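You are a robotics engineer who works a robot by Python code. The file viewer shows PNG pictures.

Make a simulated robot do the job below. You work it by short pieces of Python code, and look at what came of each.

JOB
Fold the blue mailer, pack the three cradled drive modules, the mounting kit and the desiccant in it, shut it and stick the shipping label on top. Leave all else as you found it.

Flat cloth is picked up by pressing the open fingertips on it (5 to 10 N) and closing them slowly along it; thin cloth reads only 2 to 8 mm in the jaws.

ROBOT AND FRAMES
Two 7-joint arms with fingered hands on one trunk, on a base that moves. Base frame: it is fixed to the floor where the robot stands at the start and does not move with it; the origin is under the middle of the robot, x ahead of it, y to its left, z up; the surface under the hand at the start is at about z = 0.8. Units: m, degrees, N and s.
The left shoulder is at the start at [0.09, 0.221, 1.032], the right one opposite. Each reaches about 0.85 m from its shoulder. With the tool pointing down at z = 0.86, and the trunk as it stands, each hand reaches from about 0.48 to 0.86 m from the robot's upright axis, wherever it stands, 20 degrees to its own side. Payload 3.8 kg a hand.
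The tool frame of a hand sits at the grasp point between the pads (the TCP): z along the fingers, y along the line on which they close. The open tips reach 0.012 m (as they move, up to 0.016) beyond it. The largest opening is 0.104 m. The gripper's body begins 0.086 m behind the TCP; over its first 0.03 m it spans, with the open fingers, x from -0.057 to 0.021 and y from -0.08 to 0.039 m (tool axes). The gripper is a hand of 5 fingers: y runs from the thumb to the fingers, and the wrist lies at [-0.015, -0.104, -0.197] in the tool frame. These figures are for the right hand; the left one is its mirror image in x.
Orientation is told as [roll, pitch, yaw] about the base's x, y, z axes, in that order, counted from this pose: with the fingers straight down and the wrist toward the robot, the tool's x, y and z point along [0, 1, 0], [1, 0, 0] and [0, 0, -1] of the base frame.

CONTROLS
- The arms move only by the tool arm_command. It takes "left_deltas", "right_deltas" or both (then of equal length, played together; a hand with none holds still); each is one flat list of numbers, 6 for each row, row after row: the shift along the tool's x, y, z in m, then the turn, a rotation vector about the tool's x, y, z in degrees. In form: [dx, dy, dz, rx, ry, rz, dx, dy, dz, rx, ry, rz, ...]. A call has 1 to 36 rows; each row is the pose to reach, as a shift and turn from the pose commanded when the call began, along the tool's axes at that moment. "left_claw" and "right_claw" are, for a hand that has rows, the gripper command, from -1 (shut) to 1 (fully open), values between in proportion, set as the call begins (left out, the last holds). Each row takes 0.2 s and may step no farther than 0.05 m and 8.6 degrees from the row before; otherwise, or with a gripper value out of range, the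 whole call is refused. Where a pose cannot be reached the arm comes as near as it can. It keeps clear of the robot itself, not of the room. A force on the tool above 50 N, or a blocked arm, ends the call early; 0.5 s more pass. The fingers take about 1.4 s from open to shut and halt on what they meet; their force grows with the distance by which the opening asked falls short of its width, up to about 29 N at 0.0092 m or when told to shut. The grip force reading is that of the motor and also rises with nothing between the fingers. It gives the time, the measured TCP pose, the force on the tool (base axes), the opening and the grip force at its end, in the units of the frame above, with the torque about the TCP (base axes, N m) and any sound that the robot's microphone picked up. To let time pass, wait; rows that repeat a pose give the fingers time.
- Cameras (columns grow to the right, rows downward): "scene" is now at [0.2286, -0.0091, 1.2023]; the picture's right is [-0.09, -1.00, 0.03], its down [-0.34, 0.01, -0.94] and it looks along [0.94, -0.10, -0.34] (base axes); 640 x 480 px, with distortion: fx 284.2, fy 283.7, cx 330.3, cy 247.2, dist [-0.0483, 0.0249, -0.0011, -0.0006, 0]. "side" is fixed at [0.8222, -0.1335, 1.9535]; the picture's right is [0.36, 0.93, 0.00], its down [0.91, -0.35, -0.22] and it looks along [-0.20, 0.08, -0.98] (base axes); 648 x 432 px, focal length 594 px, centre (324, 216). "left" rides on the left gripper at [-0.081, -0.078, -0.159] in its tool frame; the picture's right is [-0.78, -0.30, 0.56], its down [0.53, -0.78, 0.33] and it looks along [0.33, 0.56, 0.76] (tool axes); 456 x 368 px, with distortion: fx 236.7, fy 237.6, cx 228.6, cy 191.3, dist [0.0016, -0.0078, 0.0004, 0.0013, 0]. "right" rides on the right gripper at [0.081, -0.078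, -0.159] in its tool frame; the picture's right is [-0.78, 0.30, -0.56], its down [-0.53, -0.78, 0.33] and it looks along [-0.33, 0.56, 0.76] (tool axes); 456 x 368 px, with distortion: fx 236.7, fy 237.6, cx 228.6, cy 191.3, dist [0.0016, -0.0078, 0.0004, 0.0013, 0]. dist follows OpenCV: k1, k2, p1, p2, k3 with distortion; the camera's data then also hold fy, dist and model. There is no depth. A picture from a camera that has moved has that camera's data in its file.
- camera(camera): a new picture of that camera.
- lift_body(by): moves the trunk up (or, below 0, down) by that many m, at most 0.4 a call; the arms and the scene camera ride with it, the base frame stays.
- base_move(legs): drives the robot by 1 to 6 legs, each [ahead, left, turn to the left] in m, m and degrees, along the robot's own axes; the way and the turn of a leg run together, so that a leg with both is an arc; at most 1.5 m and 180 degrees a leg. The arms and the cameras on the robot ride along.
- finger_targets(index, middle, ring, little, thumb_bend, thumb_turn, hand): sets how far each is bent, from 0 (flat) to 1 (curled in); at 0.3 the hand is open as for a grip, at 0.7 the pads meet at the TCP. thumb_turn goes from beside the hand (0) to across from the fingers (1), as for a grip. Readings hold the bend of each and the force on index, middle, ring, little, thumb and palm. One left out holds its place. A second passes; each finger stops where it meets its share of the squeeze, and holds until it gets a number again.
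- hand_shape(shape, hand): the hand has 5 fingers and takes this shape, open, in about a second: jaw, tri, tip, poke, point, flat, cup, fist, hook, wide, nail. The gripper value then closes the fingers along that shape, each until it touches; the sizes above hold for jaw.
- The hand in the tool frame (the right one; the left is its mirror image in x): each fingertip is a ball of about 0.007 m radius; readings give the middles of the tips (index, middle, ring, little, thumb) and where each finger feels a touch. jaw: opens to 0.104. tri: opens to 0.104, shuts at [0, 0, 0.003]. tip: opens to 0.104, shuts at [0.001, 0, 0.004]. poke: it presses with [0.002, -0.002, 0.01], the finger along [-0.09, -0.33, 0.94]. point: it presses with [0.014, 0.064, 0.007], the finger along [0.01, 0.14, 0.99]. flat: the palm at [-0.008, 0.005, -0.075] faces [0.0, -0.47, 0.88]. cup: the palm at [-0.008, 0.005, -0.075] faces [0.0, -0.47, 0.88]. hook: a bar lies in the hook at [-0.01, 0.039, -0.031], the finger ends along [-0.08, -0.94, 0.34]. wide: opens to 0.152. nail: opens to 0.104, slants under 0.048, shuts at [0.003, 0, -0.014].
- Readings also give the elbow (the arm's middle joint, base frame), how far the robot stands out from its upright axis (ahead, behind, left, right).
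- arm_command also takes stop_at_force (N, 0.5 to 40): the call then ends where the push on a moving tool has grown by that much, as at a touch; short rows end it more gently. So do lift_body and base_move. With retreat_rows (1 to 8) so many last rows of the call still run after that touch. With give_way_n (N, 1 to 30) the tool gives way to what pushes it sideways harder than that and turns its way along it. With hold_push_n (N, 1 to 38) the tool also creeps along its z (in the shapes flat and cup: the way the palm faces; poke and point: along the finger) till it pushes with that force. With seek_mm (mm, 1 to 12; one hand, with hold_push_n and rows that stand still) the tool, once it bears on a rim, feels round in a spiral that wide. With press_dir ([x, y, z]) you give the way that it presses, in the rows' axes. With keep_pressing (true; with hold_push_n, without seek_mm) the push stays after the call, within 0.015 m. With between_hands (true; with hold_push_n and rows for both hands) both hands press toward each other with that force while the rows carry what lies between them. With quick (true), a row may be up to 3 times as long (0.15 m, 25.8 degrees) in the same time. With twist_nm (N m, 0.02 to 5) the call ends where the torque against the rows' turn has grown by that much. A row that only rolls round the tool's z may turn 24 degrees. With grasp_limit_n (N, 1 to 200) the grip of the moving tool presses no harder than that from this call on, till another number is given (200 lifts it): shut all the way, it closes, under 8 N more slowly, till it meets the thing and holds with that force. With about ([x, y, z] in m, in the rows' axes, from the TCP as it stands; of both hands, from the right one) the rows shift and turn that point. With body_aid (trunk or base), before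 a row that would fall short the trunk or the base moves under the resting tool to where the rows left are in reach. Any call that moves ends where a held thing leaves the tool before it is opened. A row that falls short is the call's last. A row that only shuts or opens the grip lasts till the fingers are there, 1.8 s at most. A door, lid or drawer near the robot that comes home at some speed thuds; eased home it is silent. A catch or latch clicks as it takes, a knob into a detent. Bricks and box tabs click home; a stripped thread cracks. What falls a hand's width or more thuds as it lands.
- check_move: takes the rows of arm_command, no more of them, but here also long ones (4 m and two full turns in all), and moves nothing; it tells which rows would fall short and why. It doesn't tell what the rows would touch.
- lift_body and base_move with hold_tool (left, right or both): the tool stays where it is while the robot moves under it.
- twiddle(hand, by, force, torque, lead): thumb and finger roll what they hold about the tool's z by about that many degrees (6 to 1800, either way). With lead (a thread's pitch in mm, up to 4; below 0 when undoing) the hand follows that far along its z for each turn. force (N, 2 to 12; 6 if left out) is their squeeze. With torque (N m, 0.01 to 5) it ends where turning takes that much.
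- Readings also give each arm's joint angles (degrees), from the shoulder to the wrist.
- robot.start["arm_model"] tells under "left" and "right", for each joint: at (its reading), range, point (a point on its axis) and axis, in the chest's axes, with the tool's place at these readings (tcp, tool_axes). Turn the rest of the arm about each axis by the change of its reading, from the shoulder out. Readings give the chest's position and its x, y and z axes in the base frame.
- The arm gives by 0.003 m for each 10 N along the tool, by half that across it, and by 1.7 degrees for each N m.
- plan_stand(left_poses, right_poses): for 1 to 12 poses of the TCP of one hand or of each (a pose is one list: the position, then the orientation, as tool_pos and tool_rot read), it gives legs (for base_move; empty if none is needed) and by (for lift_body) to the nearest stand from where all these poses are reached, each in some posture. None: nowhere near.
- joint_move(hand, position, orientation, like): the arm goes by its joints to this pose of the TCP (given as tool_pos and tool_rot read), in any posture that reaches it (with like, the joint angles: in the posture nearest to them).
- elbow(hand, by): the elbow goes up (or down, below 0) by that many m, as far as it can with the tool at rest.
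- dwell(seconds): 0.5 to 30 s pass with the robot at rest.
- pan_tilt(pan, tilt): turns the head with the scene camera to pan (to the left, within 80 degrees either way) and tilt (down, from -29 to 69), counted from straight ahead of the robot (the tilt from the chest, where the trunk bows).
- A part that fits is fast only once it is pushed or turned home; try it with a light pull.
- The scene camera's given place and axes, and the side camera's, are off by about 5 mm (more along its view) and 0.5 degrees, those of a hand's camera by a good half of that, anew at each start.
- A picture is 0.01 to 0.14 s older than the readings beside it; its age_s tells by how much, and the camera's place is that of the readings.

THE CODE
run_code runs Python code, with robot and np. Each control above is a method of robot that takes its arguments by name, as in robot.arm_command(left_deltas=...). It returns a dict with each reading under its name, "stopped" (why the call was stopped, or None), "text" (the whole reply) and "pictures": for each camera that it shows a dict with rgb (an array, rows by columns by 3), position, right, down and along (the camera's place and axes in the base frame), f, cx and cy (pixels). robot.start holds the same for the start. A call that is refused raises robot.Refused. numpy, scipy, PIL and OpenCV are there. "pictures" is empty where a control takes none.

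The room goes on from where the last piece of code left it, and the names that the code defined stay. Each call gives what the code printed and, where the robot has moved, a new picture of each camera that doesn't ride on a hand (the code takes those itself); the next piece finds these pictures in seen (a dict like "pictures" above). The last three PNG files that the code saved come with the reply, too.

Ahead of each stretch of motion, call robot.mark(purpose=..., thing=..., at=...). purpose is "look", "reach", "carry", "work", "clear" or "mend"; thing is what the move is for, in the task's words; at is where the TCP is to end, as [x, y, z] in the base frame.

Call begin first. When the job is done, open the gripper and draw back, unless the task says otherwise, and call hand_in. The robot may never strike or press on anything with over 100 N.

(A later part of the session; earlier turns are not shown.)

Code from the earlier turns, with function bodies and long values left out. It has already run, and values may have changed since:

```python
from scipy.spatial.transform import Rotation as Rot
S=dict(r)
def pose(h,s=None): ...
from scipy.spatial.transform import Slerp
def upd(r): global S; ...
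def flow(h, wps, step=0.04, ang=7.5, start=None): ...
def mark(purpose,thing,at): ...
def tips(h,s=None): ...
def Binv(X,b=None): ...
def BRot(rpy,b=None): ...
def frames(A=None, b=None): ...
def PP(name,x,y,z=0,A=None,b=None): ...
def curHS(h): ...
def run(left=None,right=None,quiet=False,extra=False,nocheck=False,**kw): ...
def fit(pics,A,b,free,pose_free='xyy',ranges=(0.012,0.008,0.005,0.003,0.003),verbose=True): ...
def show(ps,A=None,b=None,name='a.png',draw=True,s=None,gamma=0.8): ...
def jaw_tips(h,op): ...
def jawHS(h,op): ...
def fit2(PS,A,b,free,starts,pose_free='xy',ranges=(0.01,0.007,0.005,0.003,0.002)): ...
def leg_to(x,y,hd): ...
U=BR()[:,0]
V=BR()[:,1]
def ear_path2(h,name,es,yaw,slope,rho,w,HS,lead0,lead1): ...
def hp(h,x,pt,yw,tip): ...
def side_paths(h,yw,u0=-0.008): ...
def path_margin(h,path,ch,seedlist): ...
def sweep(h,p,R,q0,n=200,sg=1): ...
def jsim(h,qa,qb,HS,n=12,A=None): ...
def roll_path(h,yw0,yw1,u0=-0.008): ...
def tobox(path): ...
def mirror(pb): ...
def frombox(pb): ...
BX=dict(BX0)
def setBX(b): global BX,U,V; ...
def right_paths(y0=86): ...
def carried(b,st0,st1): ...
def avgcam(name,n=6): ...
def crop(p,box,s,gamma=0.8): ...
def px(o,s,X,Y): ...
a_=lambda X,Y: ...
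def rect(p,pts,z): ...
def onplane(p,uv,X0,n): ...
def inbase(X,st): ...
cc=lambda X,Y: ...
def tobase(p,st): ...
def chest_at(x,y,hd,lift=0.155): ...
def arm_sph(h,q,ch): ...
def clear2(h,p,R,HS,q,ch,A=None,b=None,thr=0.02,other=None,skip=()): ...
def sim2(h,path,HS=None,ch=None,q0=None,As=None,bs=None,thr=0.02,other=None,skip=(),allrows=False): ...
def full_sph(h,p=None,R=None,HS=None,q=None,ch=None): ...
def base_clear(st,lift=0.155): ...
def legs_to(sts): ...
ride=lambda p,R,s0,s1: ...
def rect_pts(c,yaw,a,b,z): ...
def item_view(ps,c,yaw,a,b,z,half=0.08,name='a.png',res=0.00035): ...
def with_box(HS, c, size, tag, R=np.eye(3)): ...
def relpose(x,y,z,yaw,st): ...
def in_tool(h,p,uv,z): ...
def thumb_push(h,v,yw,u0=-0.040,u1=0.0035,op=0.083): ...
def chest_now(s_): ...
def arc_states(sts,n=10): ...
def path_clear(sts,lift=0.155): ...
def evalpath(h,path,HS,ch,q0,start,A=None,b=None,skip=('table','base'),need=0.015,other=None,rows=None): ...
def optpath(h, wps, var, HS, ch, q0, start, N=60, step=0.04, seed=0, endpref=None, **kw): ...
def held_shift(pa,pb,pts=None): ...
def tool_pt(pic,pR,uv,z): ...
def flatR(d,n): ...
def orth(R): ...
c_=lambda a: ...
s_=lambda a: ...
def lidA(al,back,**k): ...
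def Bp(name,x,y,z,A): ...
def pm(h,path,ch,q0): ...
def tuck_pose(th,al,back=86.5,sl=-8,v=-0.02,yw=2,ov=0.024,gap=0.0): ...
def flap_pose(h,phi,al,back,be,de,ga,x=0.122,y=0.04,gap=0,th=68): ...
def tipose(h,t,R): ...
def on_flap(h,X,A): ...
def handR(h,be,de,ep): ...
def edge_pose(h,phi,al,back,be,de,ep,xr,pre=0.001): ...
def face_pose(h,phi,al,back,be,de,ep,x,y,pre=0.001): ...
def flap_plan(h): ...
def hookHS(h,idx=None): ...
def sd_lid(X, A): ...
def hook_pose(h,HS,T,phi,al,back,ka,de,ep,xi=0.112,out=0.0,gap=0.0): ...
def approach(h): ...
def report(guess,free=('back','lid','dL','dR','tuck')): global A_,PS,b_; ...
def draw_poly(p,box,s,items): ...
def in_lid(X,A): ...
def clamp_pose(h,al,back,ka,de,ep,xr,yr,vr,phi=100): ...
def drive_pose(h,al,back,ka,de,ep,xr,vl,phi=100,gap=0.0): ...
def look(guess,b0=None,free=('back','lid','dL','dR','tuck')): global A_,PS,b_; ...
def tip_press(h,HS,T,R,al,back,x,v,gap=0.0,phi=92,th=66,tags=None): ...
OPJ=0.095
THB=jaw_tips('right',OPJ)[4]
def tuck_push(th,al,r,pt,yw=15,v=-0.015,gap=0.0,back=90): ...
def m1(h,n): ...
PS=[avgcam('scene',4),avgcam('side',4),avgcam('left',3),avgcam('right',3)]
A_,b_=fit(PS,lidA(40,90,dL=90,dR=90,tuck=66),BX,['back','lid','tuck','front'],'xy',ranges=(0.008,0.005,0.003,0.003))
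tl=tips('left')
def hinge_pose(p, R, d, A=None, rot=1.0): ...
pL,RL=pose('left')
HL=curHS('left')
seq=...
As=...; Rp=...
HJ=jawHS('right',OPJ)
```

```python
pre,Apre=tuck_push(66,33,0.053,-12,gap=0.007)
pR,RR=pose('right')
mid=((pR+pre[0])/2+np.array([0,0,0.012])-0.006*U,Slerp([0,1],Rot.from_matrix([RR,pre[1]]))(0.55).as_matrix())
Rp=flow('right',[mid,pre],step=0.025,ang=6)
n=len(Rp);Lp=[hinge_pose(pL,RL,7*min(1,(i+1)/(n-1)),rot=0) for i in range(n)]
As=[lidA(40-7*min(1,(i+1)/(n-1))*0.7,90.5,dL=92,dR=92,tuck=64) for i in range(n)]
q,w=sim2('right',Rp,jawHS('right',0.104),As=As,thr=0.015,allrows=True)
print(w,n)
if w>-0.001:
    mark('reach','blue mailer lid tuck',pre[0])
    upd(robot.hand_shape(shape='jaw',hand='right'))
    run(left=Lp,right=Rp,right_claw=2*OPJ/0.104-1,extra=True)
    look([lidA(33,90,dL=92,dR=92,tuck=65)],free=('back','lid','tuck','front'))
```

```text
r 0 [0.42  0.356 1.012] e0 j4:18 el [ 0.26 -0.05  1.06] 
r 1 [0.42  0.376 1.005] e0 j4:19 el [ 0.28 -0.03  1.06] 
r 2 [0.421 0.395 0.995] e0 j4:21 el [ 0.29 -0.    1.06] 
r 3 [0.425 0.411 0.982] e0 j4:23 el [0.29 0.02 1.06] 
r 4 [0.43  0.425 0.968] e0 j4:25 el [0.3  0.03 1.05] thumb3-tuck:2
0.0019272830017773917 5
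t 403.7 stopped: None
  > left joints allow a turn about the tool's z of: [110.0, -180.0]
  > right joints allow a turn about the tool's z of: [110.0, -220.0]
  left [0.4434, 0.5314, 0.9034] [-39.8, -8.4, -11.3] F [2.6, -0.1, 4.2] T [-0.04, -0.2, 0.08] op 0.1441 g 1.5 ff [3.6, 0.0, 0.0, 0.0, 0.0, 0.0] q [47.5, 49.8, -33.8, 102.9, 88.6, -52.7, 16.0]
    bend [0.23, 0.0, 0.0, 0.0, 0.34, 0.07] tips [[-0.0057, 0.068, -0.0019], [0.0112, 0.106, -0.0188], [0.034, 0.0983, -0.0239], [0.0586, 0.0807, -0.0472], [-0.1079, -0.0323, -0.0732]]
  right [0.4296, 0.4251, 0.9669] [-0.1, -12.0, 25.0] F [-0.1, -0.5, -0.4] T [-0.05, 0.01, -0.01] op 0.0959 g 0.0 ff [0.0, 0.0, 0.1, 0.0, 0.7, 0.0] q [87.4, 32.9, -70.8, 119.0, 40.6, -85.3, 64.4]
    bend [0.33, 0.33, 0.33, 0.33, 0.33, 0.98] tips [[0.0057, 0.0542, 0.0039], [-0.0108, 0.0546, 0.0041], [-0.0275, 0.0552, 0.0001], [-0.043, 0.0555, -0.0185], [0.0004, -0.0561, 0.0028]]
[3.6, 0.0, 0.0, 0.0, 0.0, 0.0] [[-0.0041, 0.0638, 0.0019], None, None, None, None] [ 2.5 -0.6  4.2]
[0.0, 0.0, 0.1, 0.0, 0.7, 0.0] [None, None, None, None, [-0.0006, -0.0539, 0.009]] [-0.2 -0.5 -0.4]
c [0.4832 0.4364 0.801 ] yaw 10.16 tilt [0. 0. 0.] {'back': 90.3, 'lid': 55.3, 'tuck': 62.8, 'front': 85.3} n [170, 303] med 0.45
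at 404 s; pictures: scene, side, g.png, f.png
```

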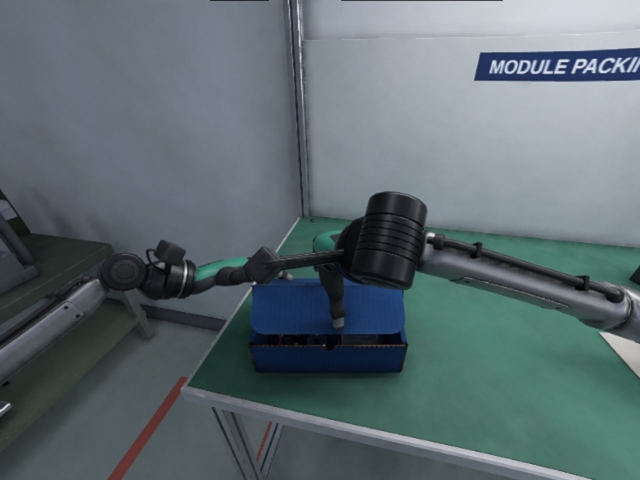

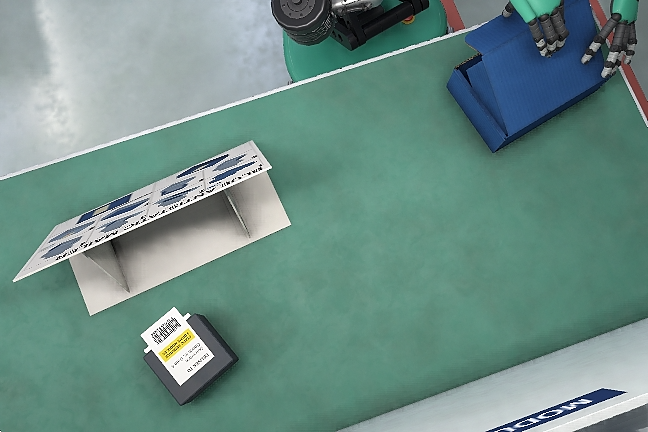

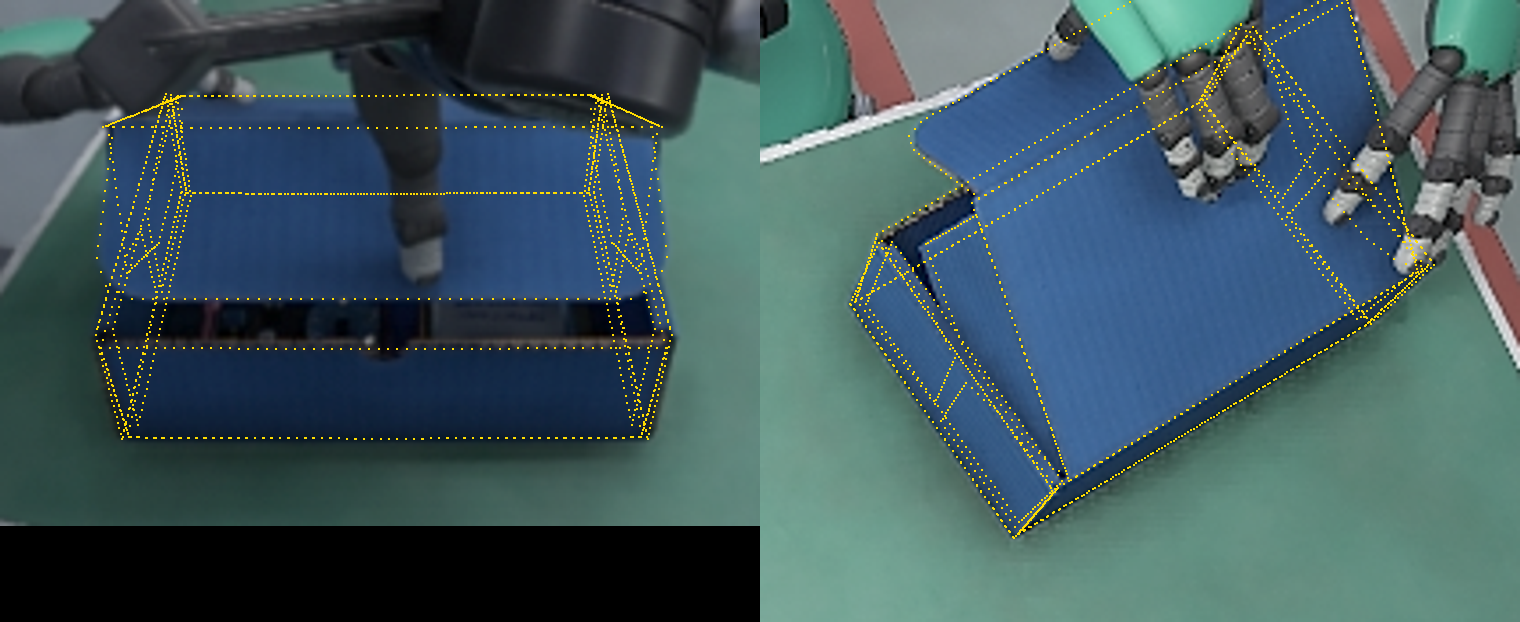

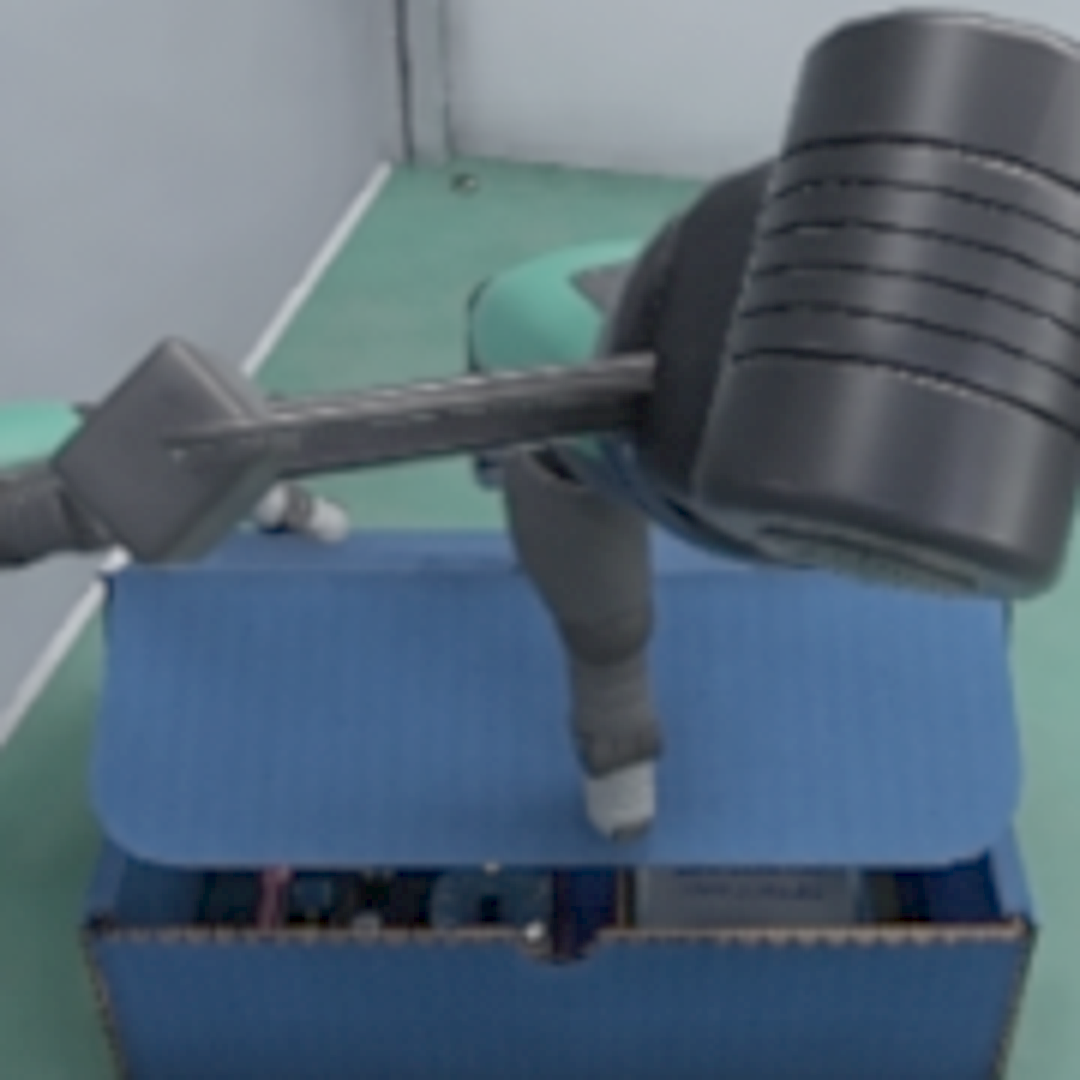

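```python
THB=np.array([0.0004,-0.0555,0.0026])
seq=[(68,33.5,.054,-13),(74,33,.055,-16),(80,32.5,.055,-19.5),(86,32,.055,-23),(92,31,.055,-26.5),(98,30,.055,-29.5),(103,29.5,.054,-32)]
Rp=[tuck_push(*s)[0] for s in seq];Lp=[hinge_pose(pL,RL,d,rot=0) for d in np.linspace(7.3,10,len(seq))]
print(np.array(S['left_fingertips'][0]),Lp[0][0],pose('left')[0])
mark('work','blue mailer lid tuck',Rp[-1][0])
run(left=Lp,right=Rp,extra=True)
look([lidA(29,90,dL=92,dR=92,tuck=100)],free=('back','lid','tuck','front'))
print('alpha',180-A_['back']-A_['lid'],'tuck tip',Binv(PP('tuck',0.071,0,0,A_)).round(4))
```

```text
[-0.0057  0.068  -0.0019] [0.4433 0.5323 0.9046] [0.4434 0.5314 0.9034]
t 405.6 stopped: None
  > left joints allow a turn about the tool's z of: [110.0, -190.0]
  > right joints allow a turn about the tool's z of: [90.0, -240.0]
  left [0.4409, 0.5328, 0.9014] [-39.8, -8.0, -11.1] F [1.6, -0.5, 2.7] T [-0.05, -0.12, -0.01] op 0.1441 g 1.5 ff [2.5, 0.0, 0.0, 0.1, 0.0, 0.1] q [47.1, 50.4, -33.5, 103.5, 88.7, -52.8, 16.5]
    bend [0.24, 0.0, 0.0, 0.0, 0.34, 0.07] tips [[-0.0058, 0.0666, -0.0006], [0.0112, 0.106, -0.0188], [0.034, 0.0983, -0.0239], [0.0586, 0.0807, -0.0472], [-0.1079, -0.0323, -0.0732]]
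  right [0.4474, 0.426, 0.9449] [-0.1, -31.5, 25.5] F [-3.5, -0.4, 1.5] T [-0.08, 0.16, 0.01] op 0.0949 g 0.1 ff [0.0, 0.0, 0.0, 0.0, 3.5, 0.0] q [80.5, 39.1, -78.6, 126.4, 10.9, -74.4, 74.8]
    bend [0.33, 0.34, 0.33, 0.33, 0.35, 0.98] tips [[0.0057, 0.0542, 0.0039], [-0.0108, 0.0532, 0.0033], [-0.0275, 0.0552, 0.0001], [-0.043, 0.0555, -0.0185], [0.0004, -0.0559, 0.0018]]
[2.5, 0.0, 0.0, 0.1, 0.0, 0.1] [[-0.0043, 0.0645, 0.0024], None, None, None, None] [ 1.5 -0.8  2.7]
[0.0, 0.0, 0.0, 0.0, 3.5, 0.0] [None, None, None, None, [-0.0005, -0.0529, 0.0067]] [-3.5  0.2  1.5]
c [0.4836 0.4363 0.801 ] yaw 10.16 tilt [0. 0. 0.] {'back': 90.9, 'lid': 58.3, 'tuck': 101.9, 'front': 88.6} n [88, 305] med 0.27
alpha 30.823614546330198 tuck tip [-0.0809 -0.      0.0964]
at 406 s; pictures: scene, side, g.png, f.png
```

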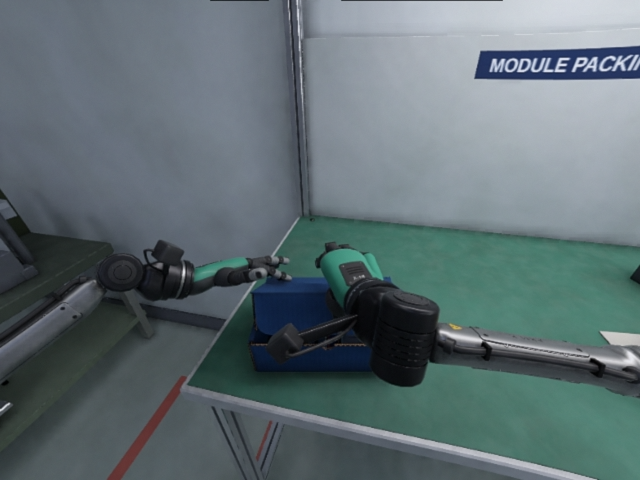

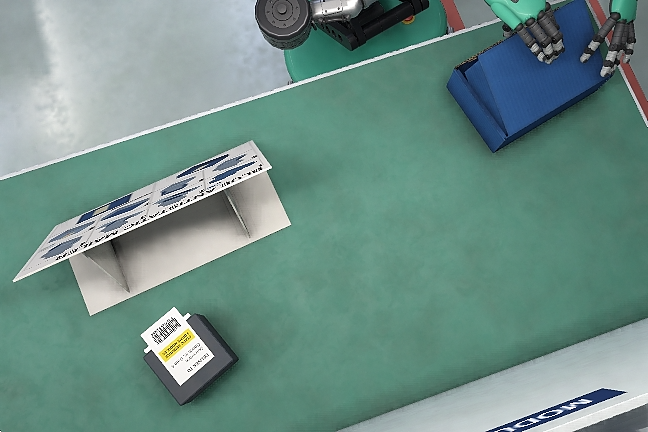

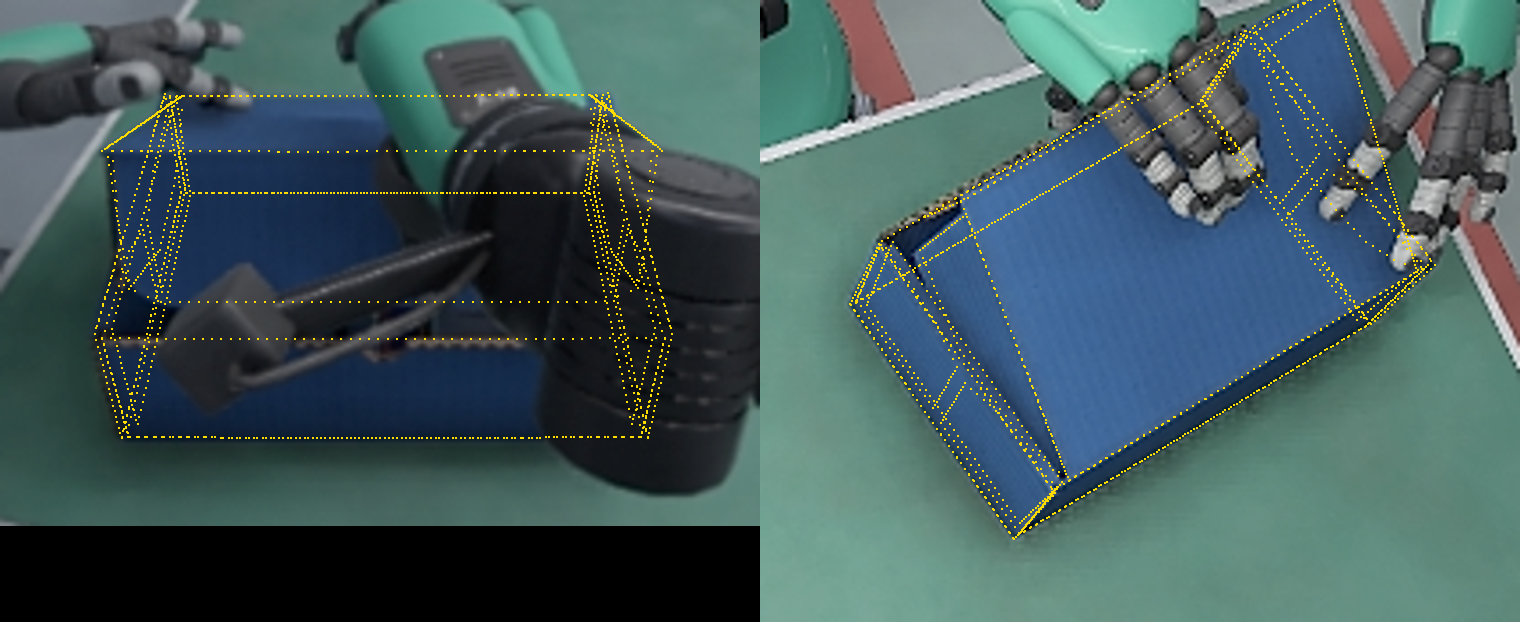

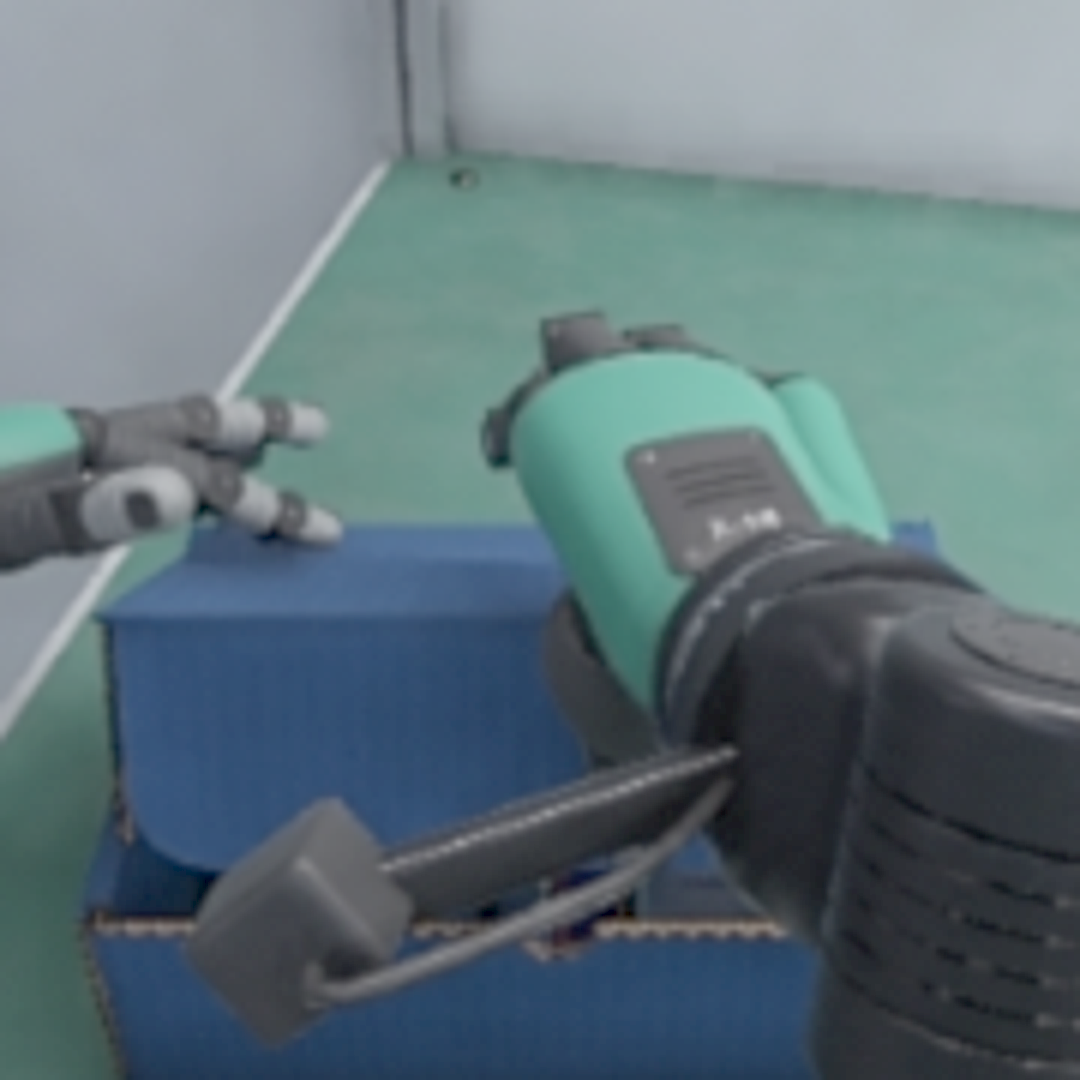

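```python
PS=[avgcam('scene',4),avgcam('side',4),avgcam('left',3),avgcam('right',3)]
A_,b_=fit(PS,lidA(30.5,90.5,dL=90,dR=90,tuck=102),BX,['back','lid','tuck','front'],'xy',ranges=(0.006,0.004,0.003,0.003))
show(PS[2:],A_,b_,name='f.png')
print('alpha',180-A_['back']-A_['lid'],'tuck tip',Binv(PP('tuck',0.071,0,0,A_)).round(4),'front top',Binv(PP('front',0.079,0,0,A_)).round(4))
seq=[(103,28,.054,-31),(103,26,.054,-30),(103,24,.052,-28.5),(103,22,.047,-26),(102.5,20,.041,-23),(102,18,.036,-20)]
Rp=[tuck_push(*s)[0] for s in seq];As=[tuck_push(*s)[1] for s in seq];Lp=[hinge_pose(pL,RL,41.5-s[1],rot=0) for s in seq]
sim2('right',Rp,jawHS('right',OPJ),As=As,thr=0.015,allrows=True);sim2('left',Lp,curHS('left'),As=As,thr=0.015,allrows=True)
for (p,R),A,s in zip(Rp,As,seq): print(s,'thumb',Binv(p+R@THB).round(4),'tuck tip',Binv(PP('tuck',0.071,0,0,A)).round(4))
print('now thumb',Binv(tips('right')[4]).round(4),Lp[0][0]-pose('left')[0])
```

```text
c [0.4839 0.4363 0.801 ] yaw 10.35 tilt [0. 0. 0.] {'back': 90.8, 'lid': 58.3, 'tuck': 101.3, 'front': 86.8} n [89, 321, 180, 109] med 0.42
alpha 30.88300971139381 tuck tip [-0.0814  0.      0.0968] front top [-0.0886 -0.      0.0799]
r 0 [0.447 0.426 0.938] e0 j4:18 el [0.28 0.   1.02] thumb3-tuck:1
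r 1 [0.446 0.426 0.932] e0 j4:18 el [0.28 0.   1.02] thumb3-tuck:1
r 2 [0.447 0.426 0.927] e0 j4:19 el [0.28 0.01 1.02] thumb3-front:12 thumb3-tuck:1
r 3 [0.448 0.427 0.924] e0 j4:21 el [0.28 0.01 1.02] thumb3-front:11 thumb3-tuck:1
r 4 [0.449 0.427 0.921] e0 j4:22 el [0.29 0.01 1.02] thumb3-front:12 thumb2-lid:15 thumb3-tuck:1
r 5 [0.45  0.428 0.918] e0 j4:24 el [0.29 0.02 1.03] thumb3-front:11 thumb2-lid:11 thumb3-tuck:1
l 0 [0.44  0.532 0.899] e0 j4:40 el [0.04 0.79 0.95] index3-lid:-3
l 1 [0.439 0.531 0.897] e0 j4:40 el [0.04 0.79 0.95] index3-lid:-3 ring2-dL:14
l 2 [0.438 0.531 0.896] e0 j4:40 el [0.04 0.79 0.95] index3-lid:-3 ring2-dL:13
l 3 [0.437 0.531 0.894] e0 j4:40 el [0.04 0.79 0.95] index3-lid:-3 ring2-dL:12
l 4 [0.436 0.531 0.892] e0 j4:40 el [0.03 0.79 0.95] index3-lid:-3 ring2-dL:11
l 5 [0.435 0.531 0.89 ] e0 j4:40 el [0.03 0.79 0.95] ring3-back:14 index3-lid:-3 ring2-dL:10
(103, 28, 0.054, -31) thumb [-0.0828 -0.015   0.1065] tuck tip [-0.079   0.      0.0879]
(103, 26, 0.054, -30) thumb [-0.0836 -0.015   0.1007] tuck tip [-0.0792  0.      0.0822]
(103, 24, 0.052, -28.5) thumb [-0.0839 -0.015   0.0968] tuck tip [-0.0792  0.      0.0765]
(103, 22, 0.047, -26) thumb [-0.0836 -0.015   0.0958] tuck tip [-0.079  -0.      0.0708]
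(102.5, 20, 0.041, -23) thumb [-0.0837 -0.015   0.0961] tuck tip [-0.0792  0.      0.0652]
(102, 18, 0.036, -20) thumb [-0.084  -0.015   0.0953] tuck tip [-0.0792 -0.      0.0596]
now thumb [-0.0826 -0.0155  0.1132] [-0.0012 -0.0012 -0.0022]
at 406 s; pictures: f.png
```

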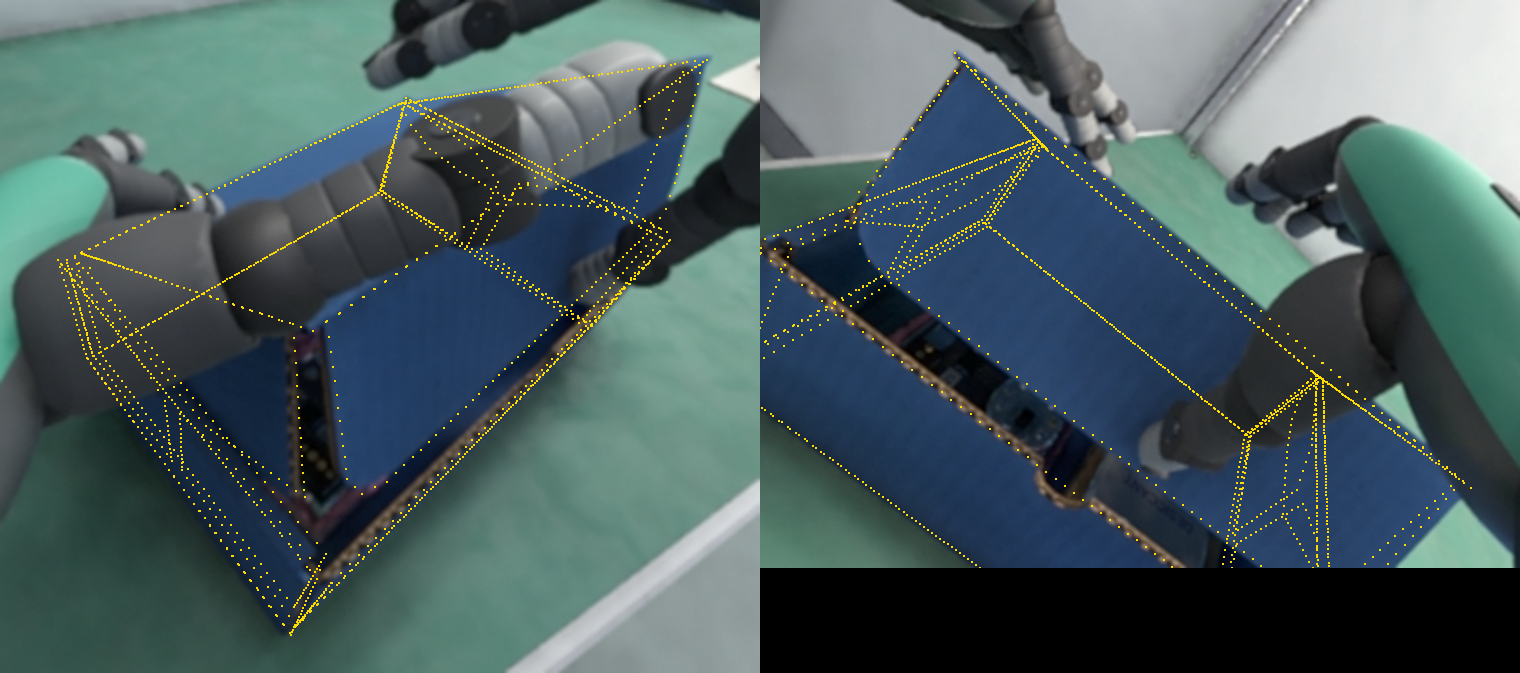

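```python
Lp=[hinge_pose(pL,RL,d,rot=0) for d in (14,16.5,18.5,20.5,22.5,24)]
mark('work','blue mailer lid',Rp[-1][0])
run(left=Lp,right=Rp,extra=True)
PS=[avgcam('scene',4),avgcam('side',4),avgcam('left',3),avgcam('right',3)]
A_,b_=fit(PS,lidA(19,90.5,dL=90,dR=90,tuck=101),BX,['back','lid','tuck','front'],'xy',ranges=(0.01,0.006,0.003,0.003))
show(PS[2:],A_,b_,name='f.png');show(PS[:2],A_,b_,name='g.png')
print('alpha',180-A_['back']-A_['lid'],'tuck tip',Binv(PP('tuck',0.071,0,0,A_)).round(4),'front top',Binv(PP('front',0.079,0,0,A_)).round(4))
```

```text
t 407.3 stopped: None
  > left joints allow a turn about the tool's z of: [120.0, -180.0]
  > right joints allow a turn about the tool's z of: [110.0, -230.0]
  left [0.4349, 0.5315, 0.8941] [-40.0, -8.6, -10.7] F [1.4, 1.8, 5.9] T [-0.16, -0.35, 0.12] op 0.1444 g 3.0 ff [6.0, 0.0, 0.0, 0.1, 0.0, 0.0] q [44.8, 51.1, -33.2, 105.0, 88.2, -50.7, 16.2]
    bend [0.22, 0.0, 0.0, 0.0, 0.34, 0.07] tips [[-0.0063, 0.0688, -0.0022], [0.0112, 0.106, -0.0188], [0.034, 0.0983, -0.0239], [0.0586, 0.0807, -0.0472], [-0.1079, -0.0323, -0.0732]]
  right [0.4509, 0.4282, 0.9156] [-0.1, -20.1, 24.9] F [-2.5, -1.6, -1.6] T [0.0, 0.03, -0.02] op 0.0956 g 0.0 ff [0.0, 0.0, 0.0, 0.1, 2.7, 0.1] q [81.1, 35.8, -77.0, 120.1, 23.6, -76.0, 69.6]
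    bend [0.33, 0.34, 0.33, 0.33, 0.34, 0.98] tips [[0.0057, 0.0542, 0.0039], [-0.0108, 0.0532, 0.0033], [-0.0275, 0.0552, 0.0001], [-0.043, 0.0555, -0.0185], [-0.0009, -0.0552, 0.0027]]
c [0.4831 0.4365 0.801 ] yaw 10.25 tilt [0. 0. 0.] {'back': 90.4, 'lid': 66.9, 'tuck': 100.0, 'front': 85.8} n [75, 329, 146, 197] med 0.46
alpha 22.66324424710598 tuck tip [-0.0832  0.      0.0734] front top [-0.09   -0.      0.0798]
at 407 s; pictures: scene, side, f.png, g.png
```

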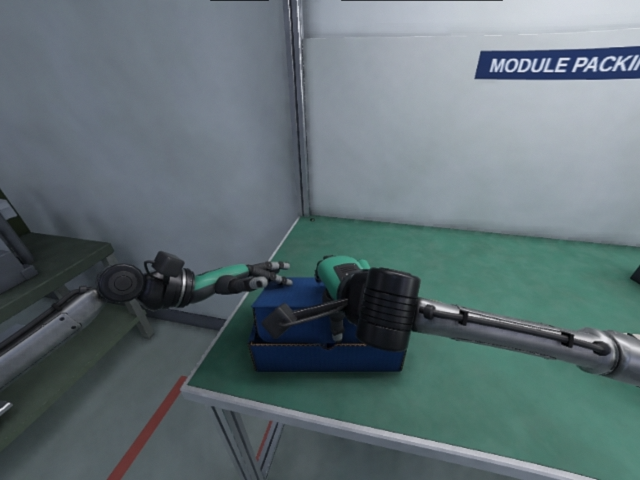

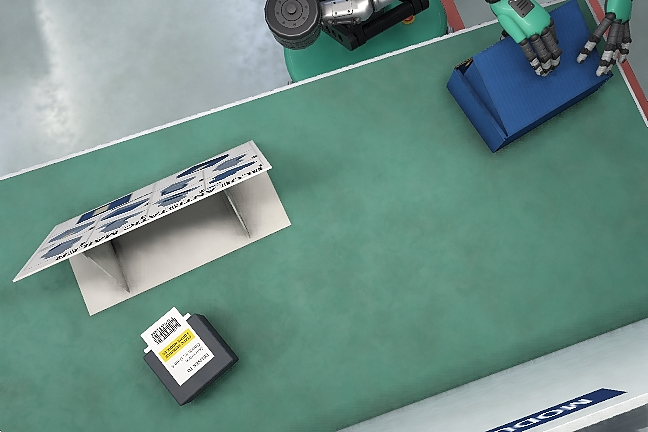

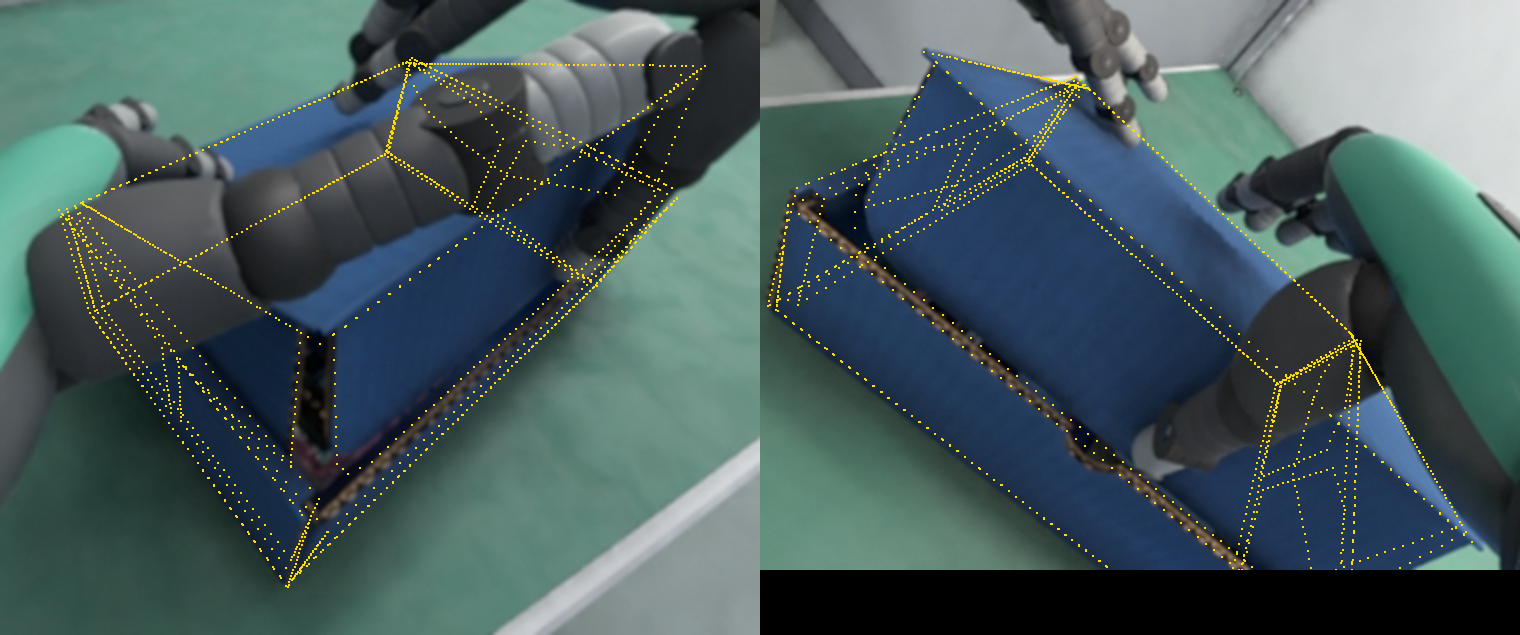

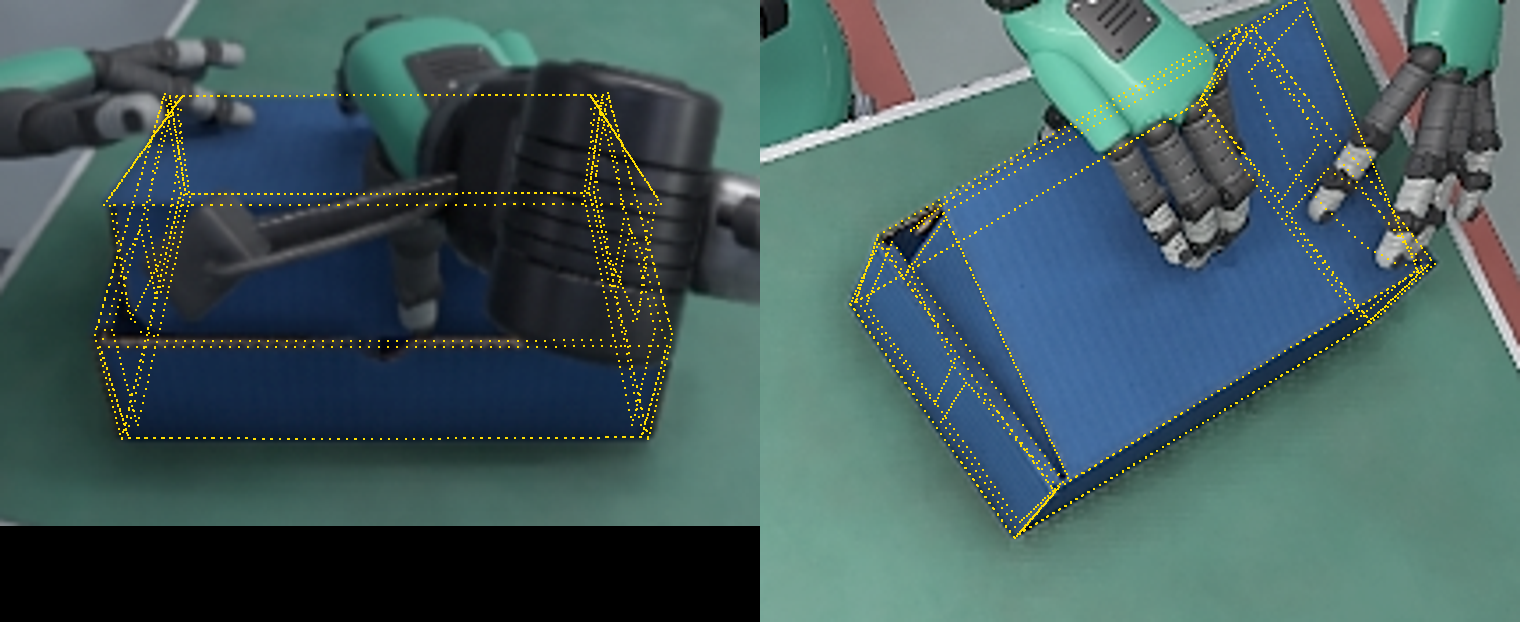

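```python
HJ=jawHS('right',OPJ);FM=np.array([-0.0025,0.054,0.0038])
def rpress(al,x,pt,gap=0.0,yw=15,v=0.0):
    return tip_press('right',HJ,FM,BRot([0,pt,yw]),al,90.3,x,v,gap=gap,th=90+al*0.62,tags=['index3','middle3','ring3'])
pR,RR=pose('right');print('fingers now',in_lid(pR+RR@FM,A_).round(4),Binv(pR+RR@FM).round(4))
K=[rpress(21,0.105,-15,0.012,v=0.013),rpress(20,0.122,-10,0.005,v=0.01),rpress(18.5,0.13,-7,0.0,v=0.008)]
K2=[rpress(a,0.13,-7+(18.5-a)*0.25,0.0,v=0.008) for a in(15,11.5,8,4.5,1.5,-1)]
for (p,R),A in K+K2: print(p.round(4),'thumb',Binv(p+R@THB).round(4),'fing',Binv(p+R@FM).round(4))
sim2('right',[k[0] for k in K+K2],HJ,As=[k[1] for k in K+K2],thr=0.012,allrows=True)
```

```text
fingers now [ 0.0805 -0.0207  0.009 ] [0.0173 0.009  0.1296]
[0.4257 0.4273 0.9278] thumb [-0.1098 -0.0117  0.1099] fing [-0.0066  0.013   0.1371]
[0.4065 0.4207 0.9301] thumb [-0.131  -0.0152  0.1169] fing [-0.0259  0.01    0.1347]
[0.3963 0.4167 0.9278] thumb [-0.1424 -0.0174  0.1175] fing [-0.0365  0.008   0.1296]
[0.3934 0.4162 0.9211] thumb [-0.1454 -0.0174  0.1116] fing [-0.0394  0.008   0.1221]
[0.391  0.4158 0.9142] thumb [-0.148  -0.0174  0.1055] fing [-0.0418  0.008   0.1143]
[0.3892 0.4155 0.9075] thumb [-0.15   -0.0175  0.0996] fing [-0.0437  0.008   0.1068]
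[0.3878 0.4152 0.9006] thumb [-0.1515 -0.0175  0.0936] fing [-0.0451  0.008   0.0991]
[0.387  0.4151 0.8947] thumb [-0.1524 -0.0175  0.0884] fing [-0.0459  0.008   0.0925]
[0.3865 0.415  0.8898] thumb [-0.1529 -0.0175  0.0841] fing [-0.0464  0.008   0.087 ]
r 0 [0.426 0.427 0.928] e0 j4:22 el [0.29 0.03 1.03] 
r 1 [0.407 0.421 0.93 ] e0 j4:21 el [0.29 0.03 1.04] index3-lid:7
r 2 [0.396 0.417 0.928] e0 j4:21 el [0.29 0.03 1.04] index3-lid:2
r 3 [0.393 0.416 0.921] e0 j4:21 el [0.29 0.03 1.03] index3-lid:2
r 4 [0.391 0.416 0.914] e0 j4:21 el [0.29 0.03 1.03] index3-lid:2
r 5 [0.389 0.415 0.907] e0 j4:21 el [0.29 0.03 1.03] middle3-lid:1
r 6 [0.388 0.415 0.901] e0 j4:22 el [0.29 0.03 1.03] middle3-lid:1
r 7 [0.387 0.415 0.895] e0 j4:22 el [0.29 0.03 1.02] middle3-lid:2
r 8 [0.387 0.415 0.89 ] e0 j4:22 el [0.29 0.03 1.02] middle3-lid:2
at 407 s; pictures: none, as the robot has not moved
```

```python
Rp=flow('right',[k[0] for k in K],step=0.016,ang=4)
n=len(Rp);Lp=[hinge_pose(pL,RL,min(26.5,25+i*0.8),rot=0) for i in range(n)]
mark('work','blue mailer lid',K[-1][0][0])
run(left=Lp,right=Rp)
PS=[avgcam('scene',4),avgcam('side',4),avgcam('left',3),avgcam('right',3)]
A_,b_=fit(PS,lidA(18,90.5,dL=90,dR=90,tuck=96),BX,['back','lid','tuck','front'],'xy',ranges=(0.01,0.006,0.003,0.003))
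show(PS[2:],A_,b_,name='f.png');show(PS[:2],A_,b_,name='g.png')
print('alpha',180-A_['back']-A_['lid'],'tuck tip',Binv(PP('tuck',0.071,0,0,A_)).round(4),'front top',Binv(PP('front',0.079,0,0,A_)).round(4))
```

```text
t 408.6 stopped: None
  > left joints allow a turn about the tool's z of: [120.0, -180.0]
  > right joints allow a turn about the tool's z of: [110.0, -220.0]
  left [0.4345, 0.5312, 0.8868] [-40.1, -8.6, -11.4] F [1.1, 2.2, 6.1] T [-0.14, -0.4, 0.16] op 0.1442 g 3.1 ff [6.3, 0.1, 0.1, 0.1, 0.0, 0.0] q [44.3, 50.9, -33.3, 104.4, 88.8, -50.7, 14.8]
  right [0.3958, 0.4164, 0.9295] [0.2, -7.1, 25.1] F [-0.3, -0.4, 0.4] T [-0.02, 0.05, -0.01] op 0.0968 g 0.1 ff [0.0, 0.0, 0.0, 0.0, 0.1, 0.1] q [84.8, 34.0, -73.0, 123.2, 41.4, -87.4, 67.5]
c [0.4831 0.4366 0.801 ] yaw 10.15 tilt [0. 0. 0.] {'back': 90.4, 'lid': 73.0, 'tuck': 99.7, 'front': 89.8} n [66, 305, 222, 173] med 0.34
alpha 16.599128038976716 tuck tip [-0.082   0.      0.0559] front top [-0.0845 -0.      0.08  ]
at 409 s; pictures: scene, side, f.png, g.png
```

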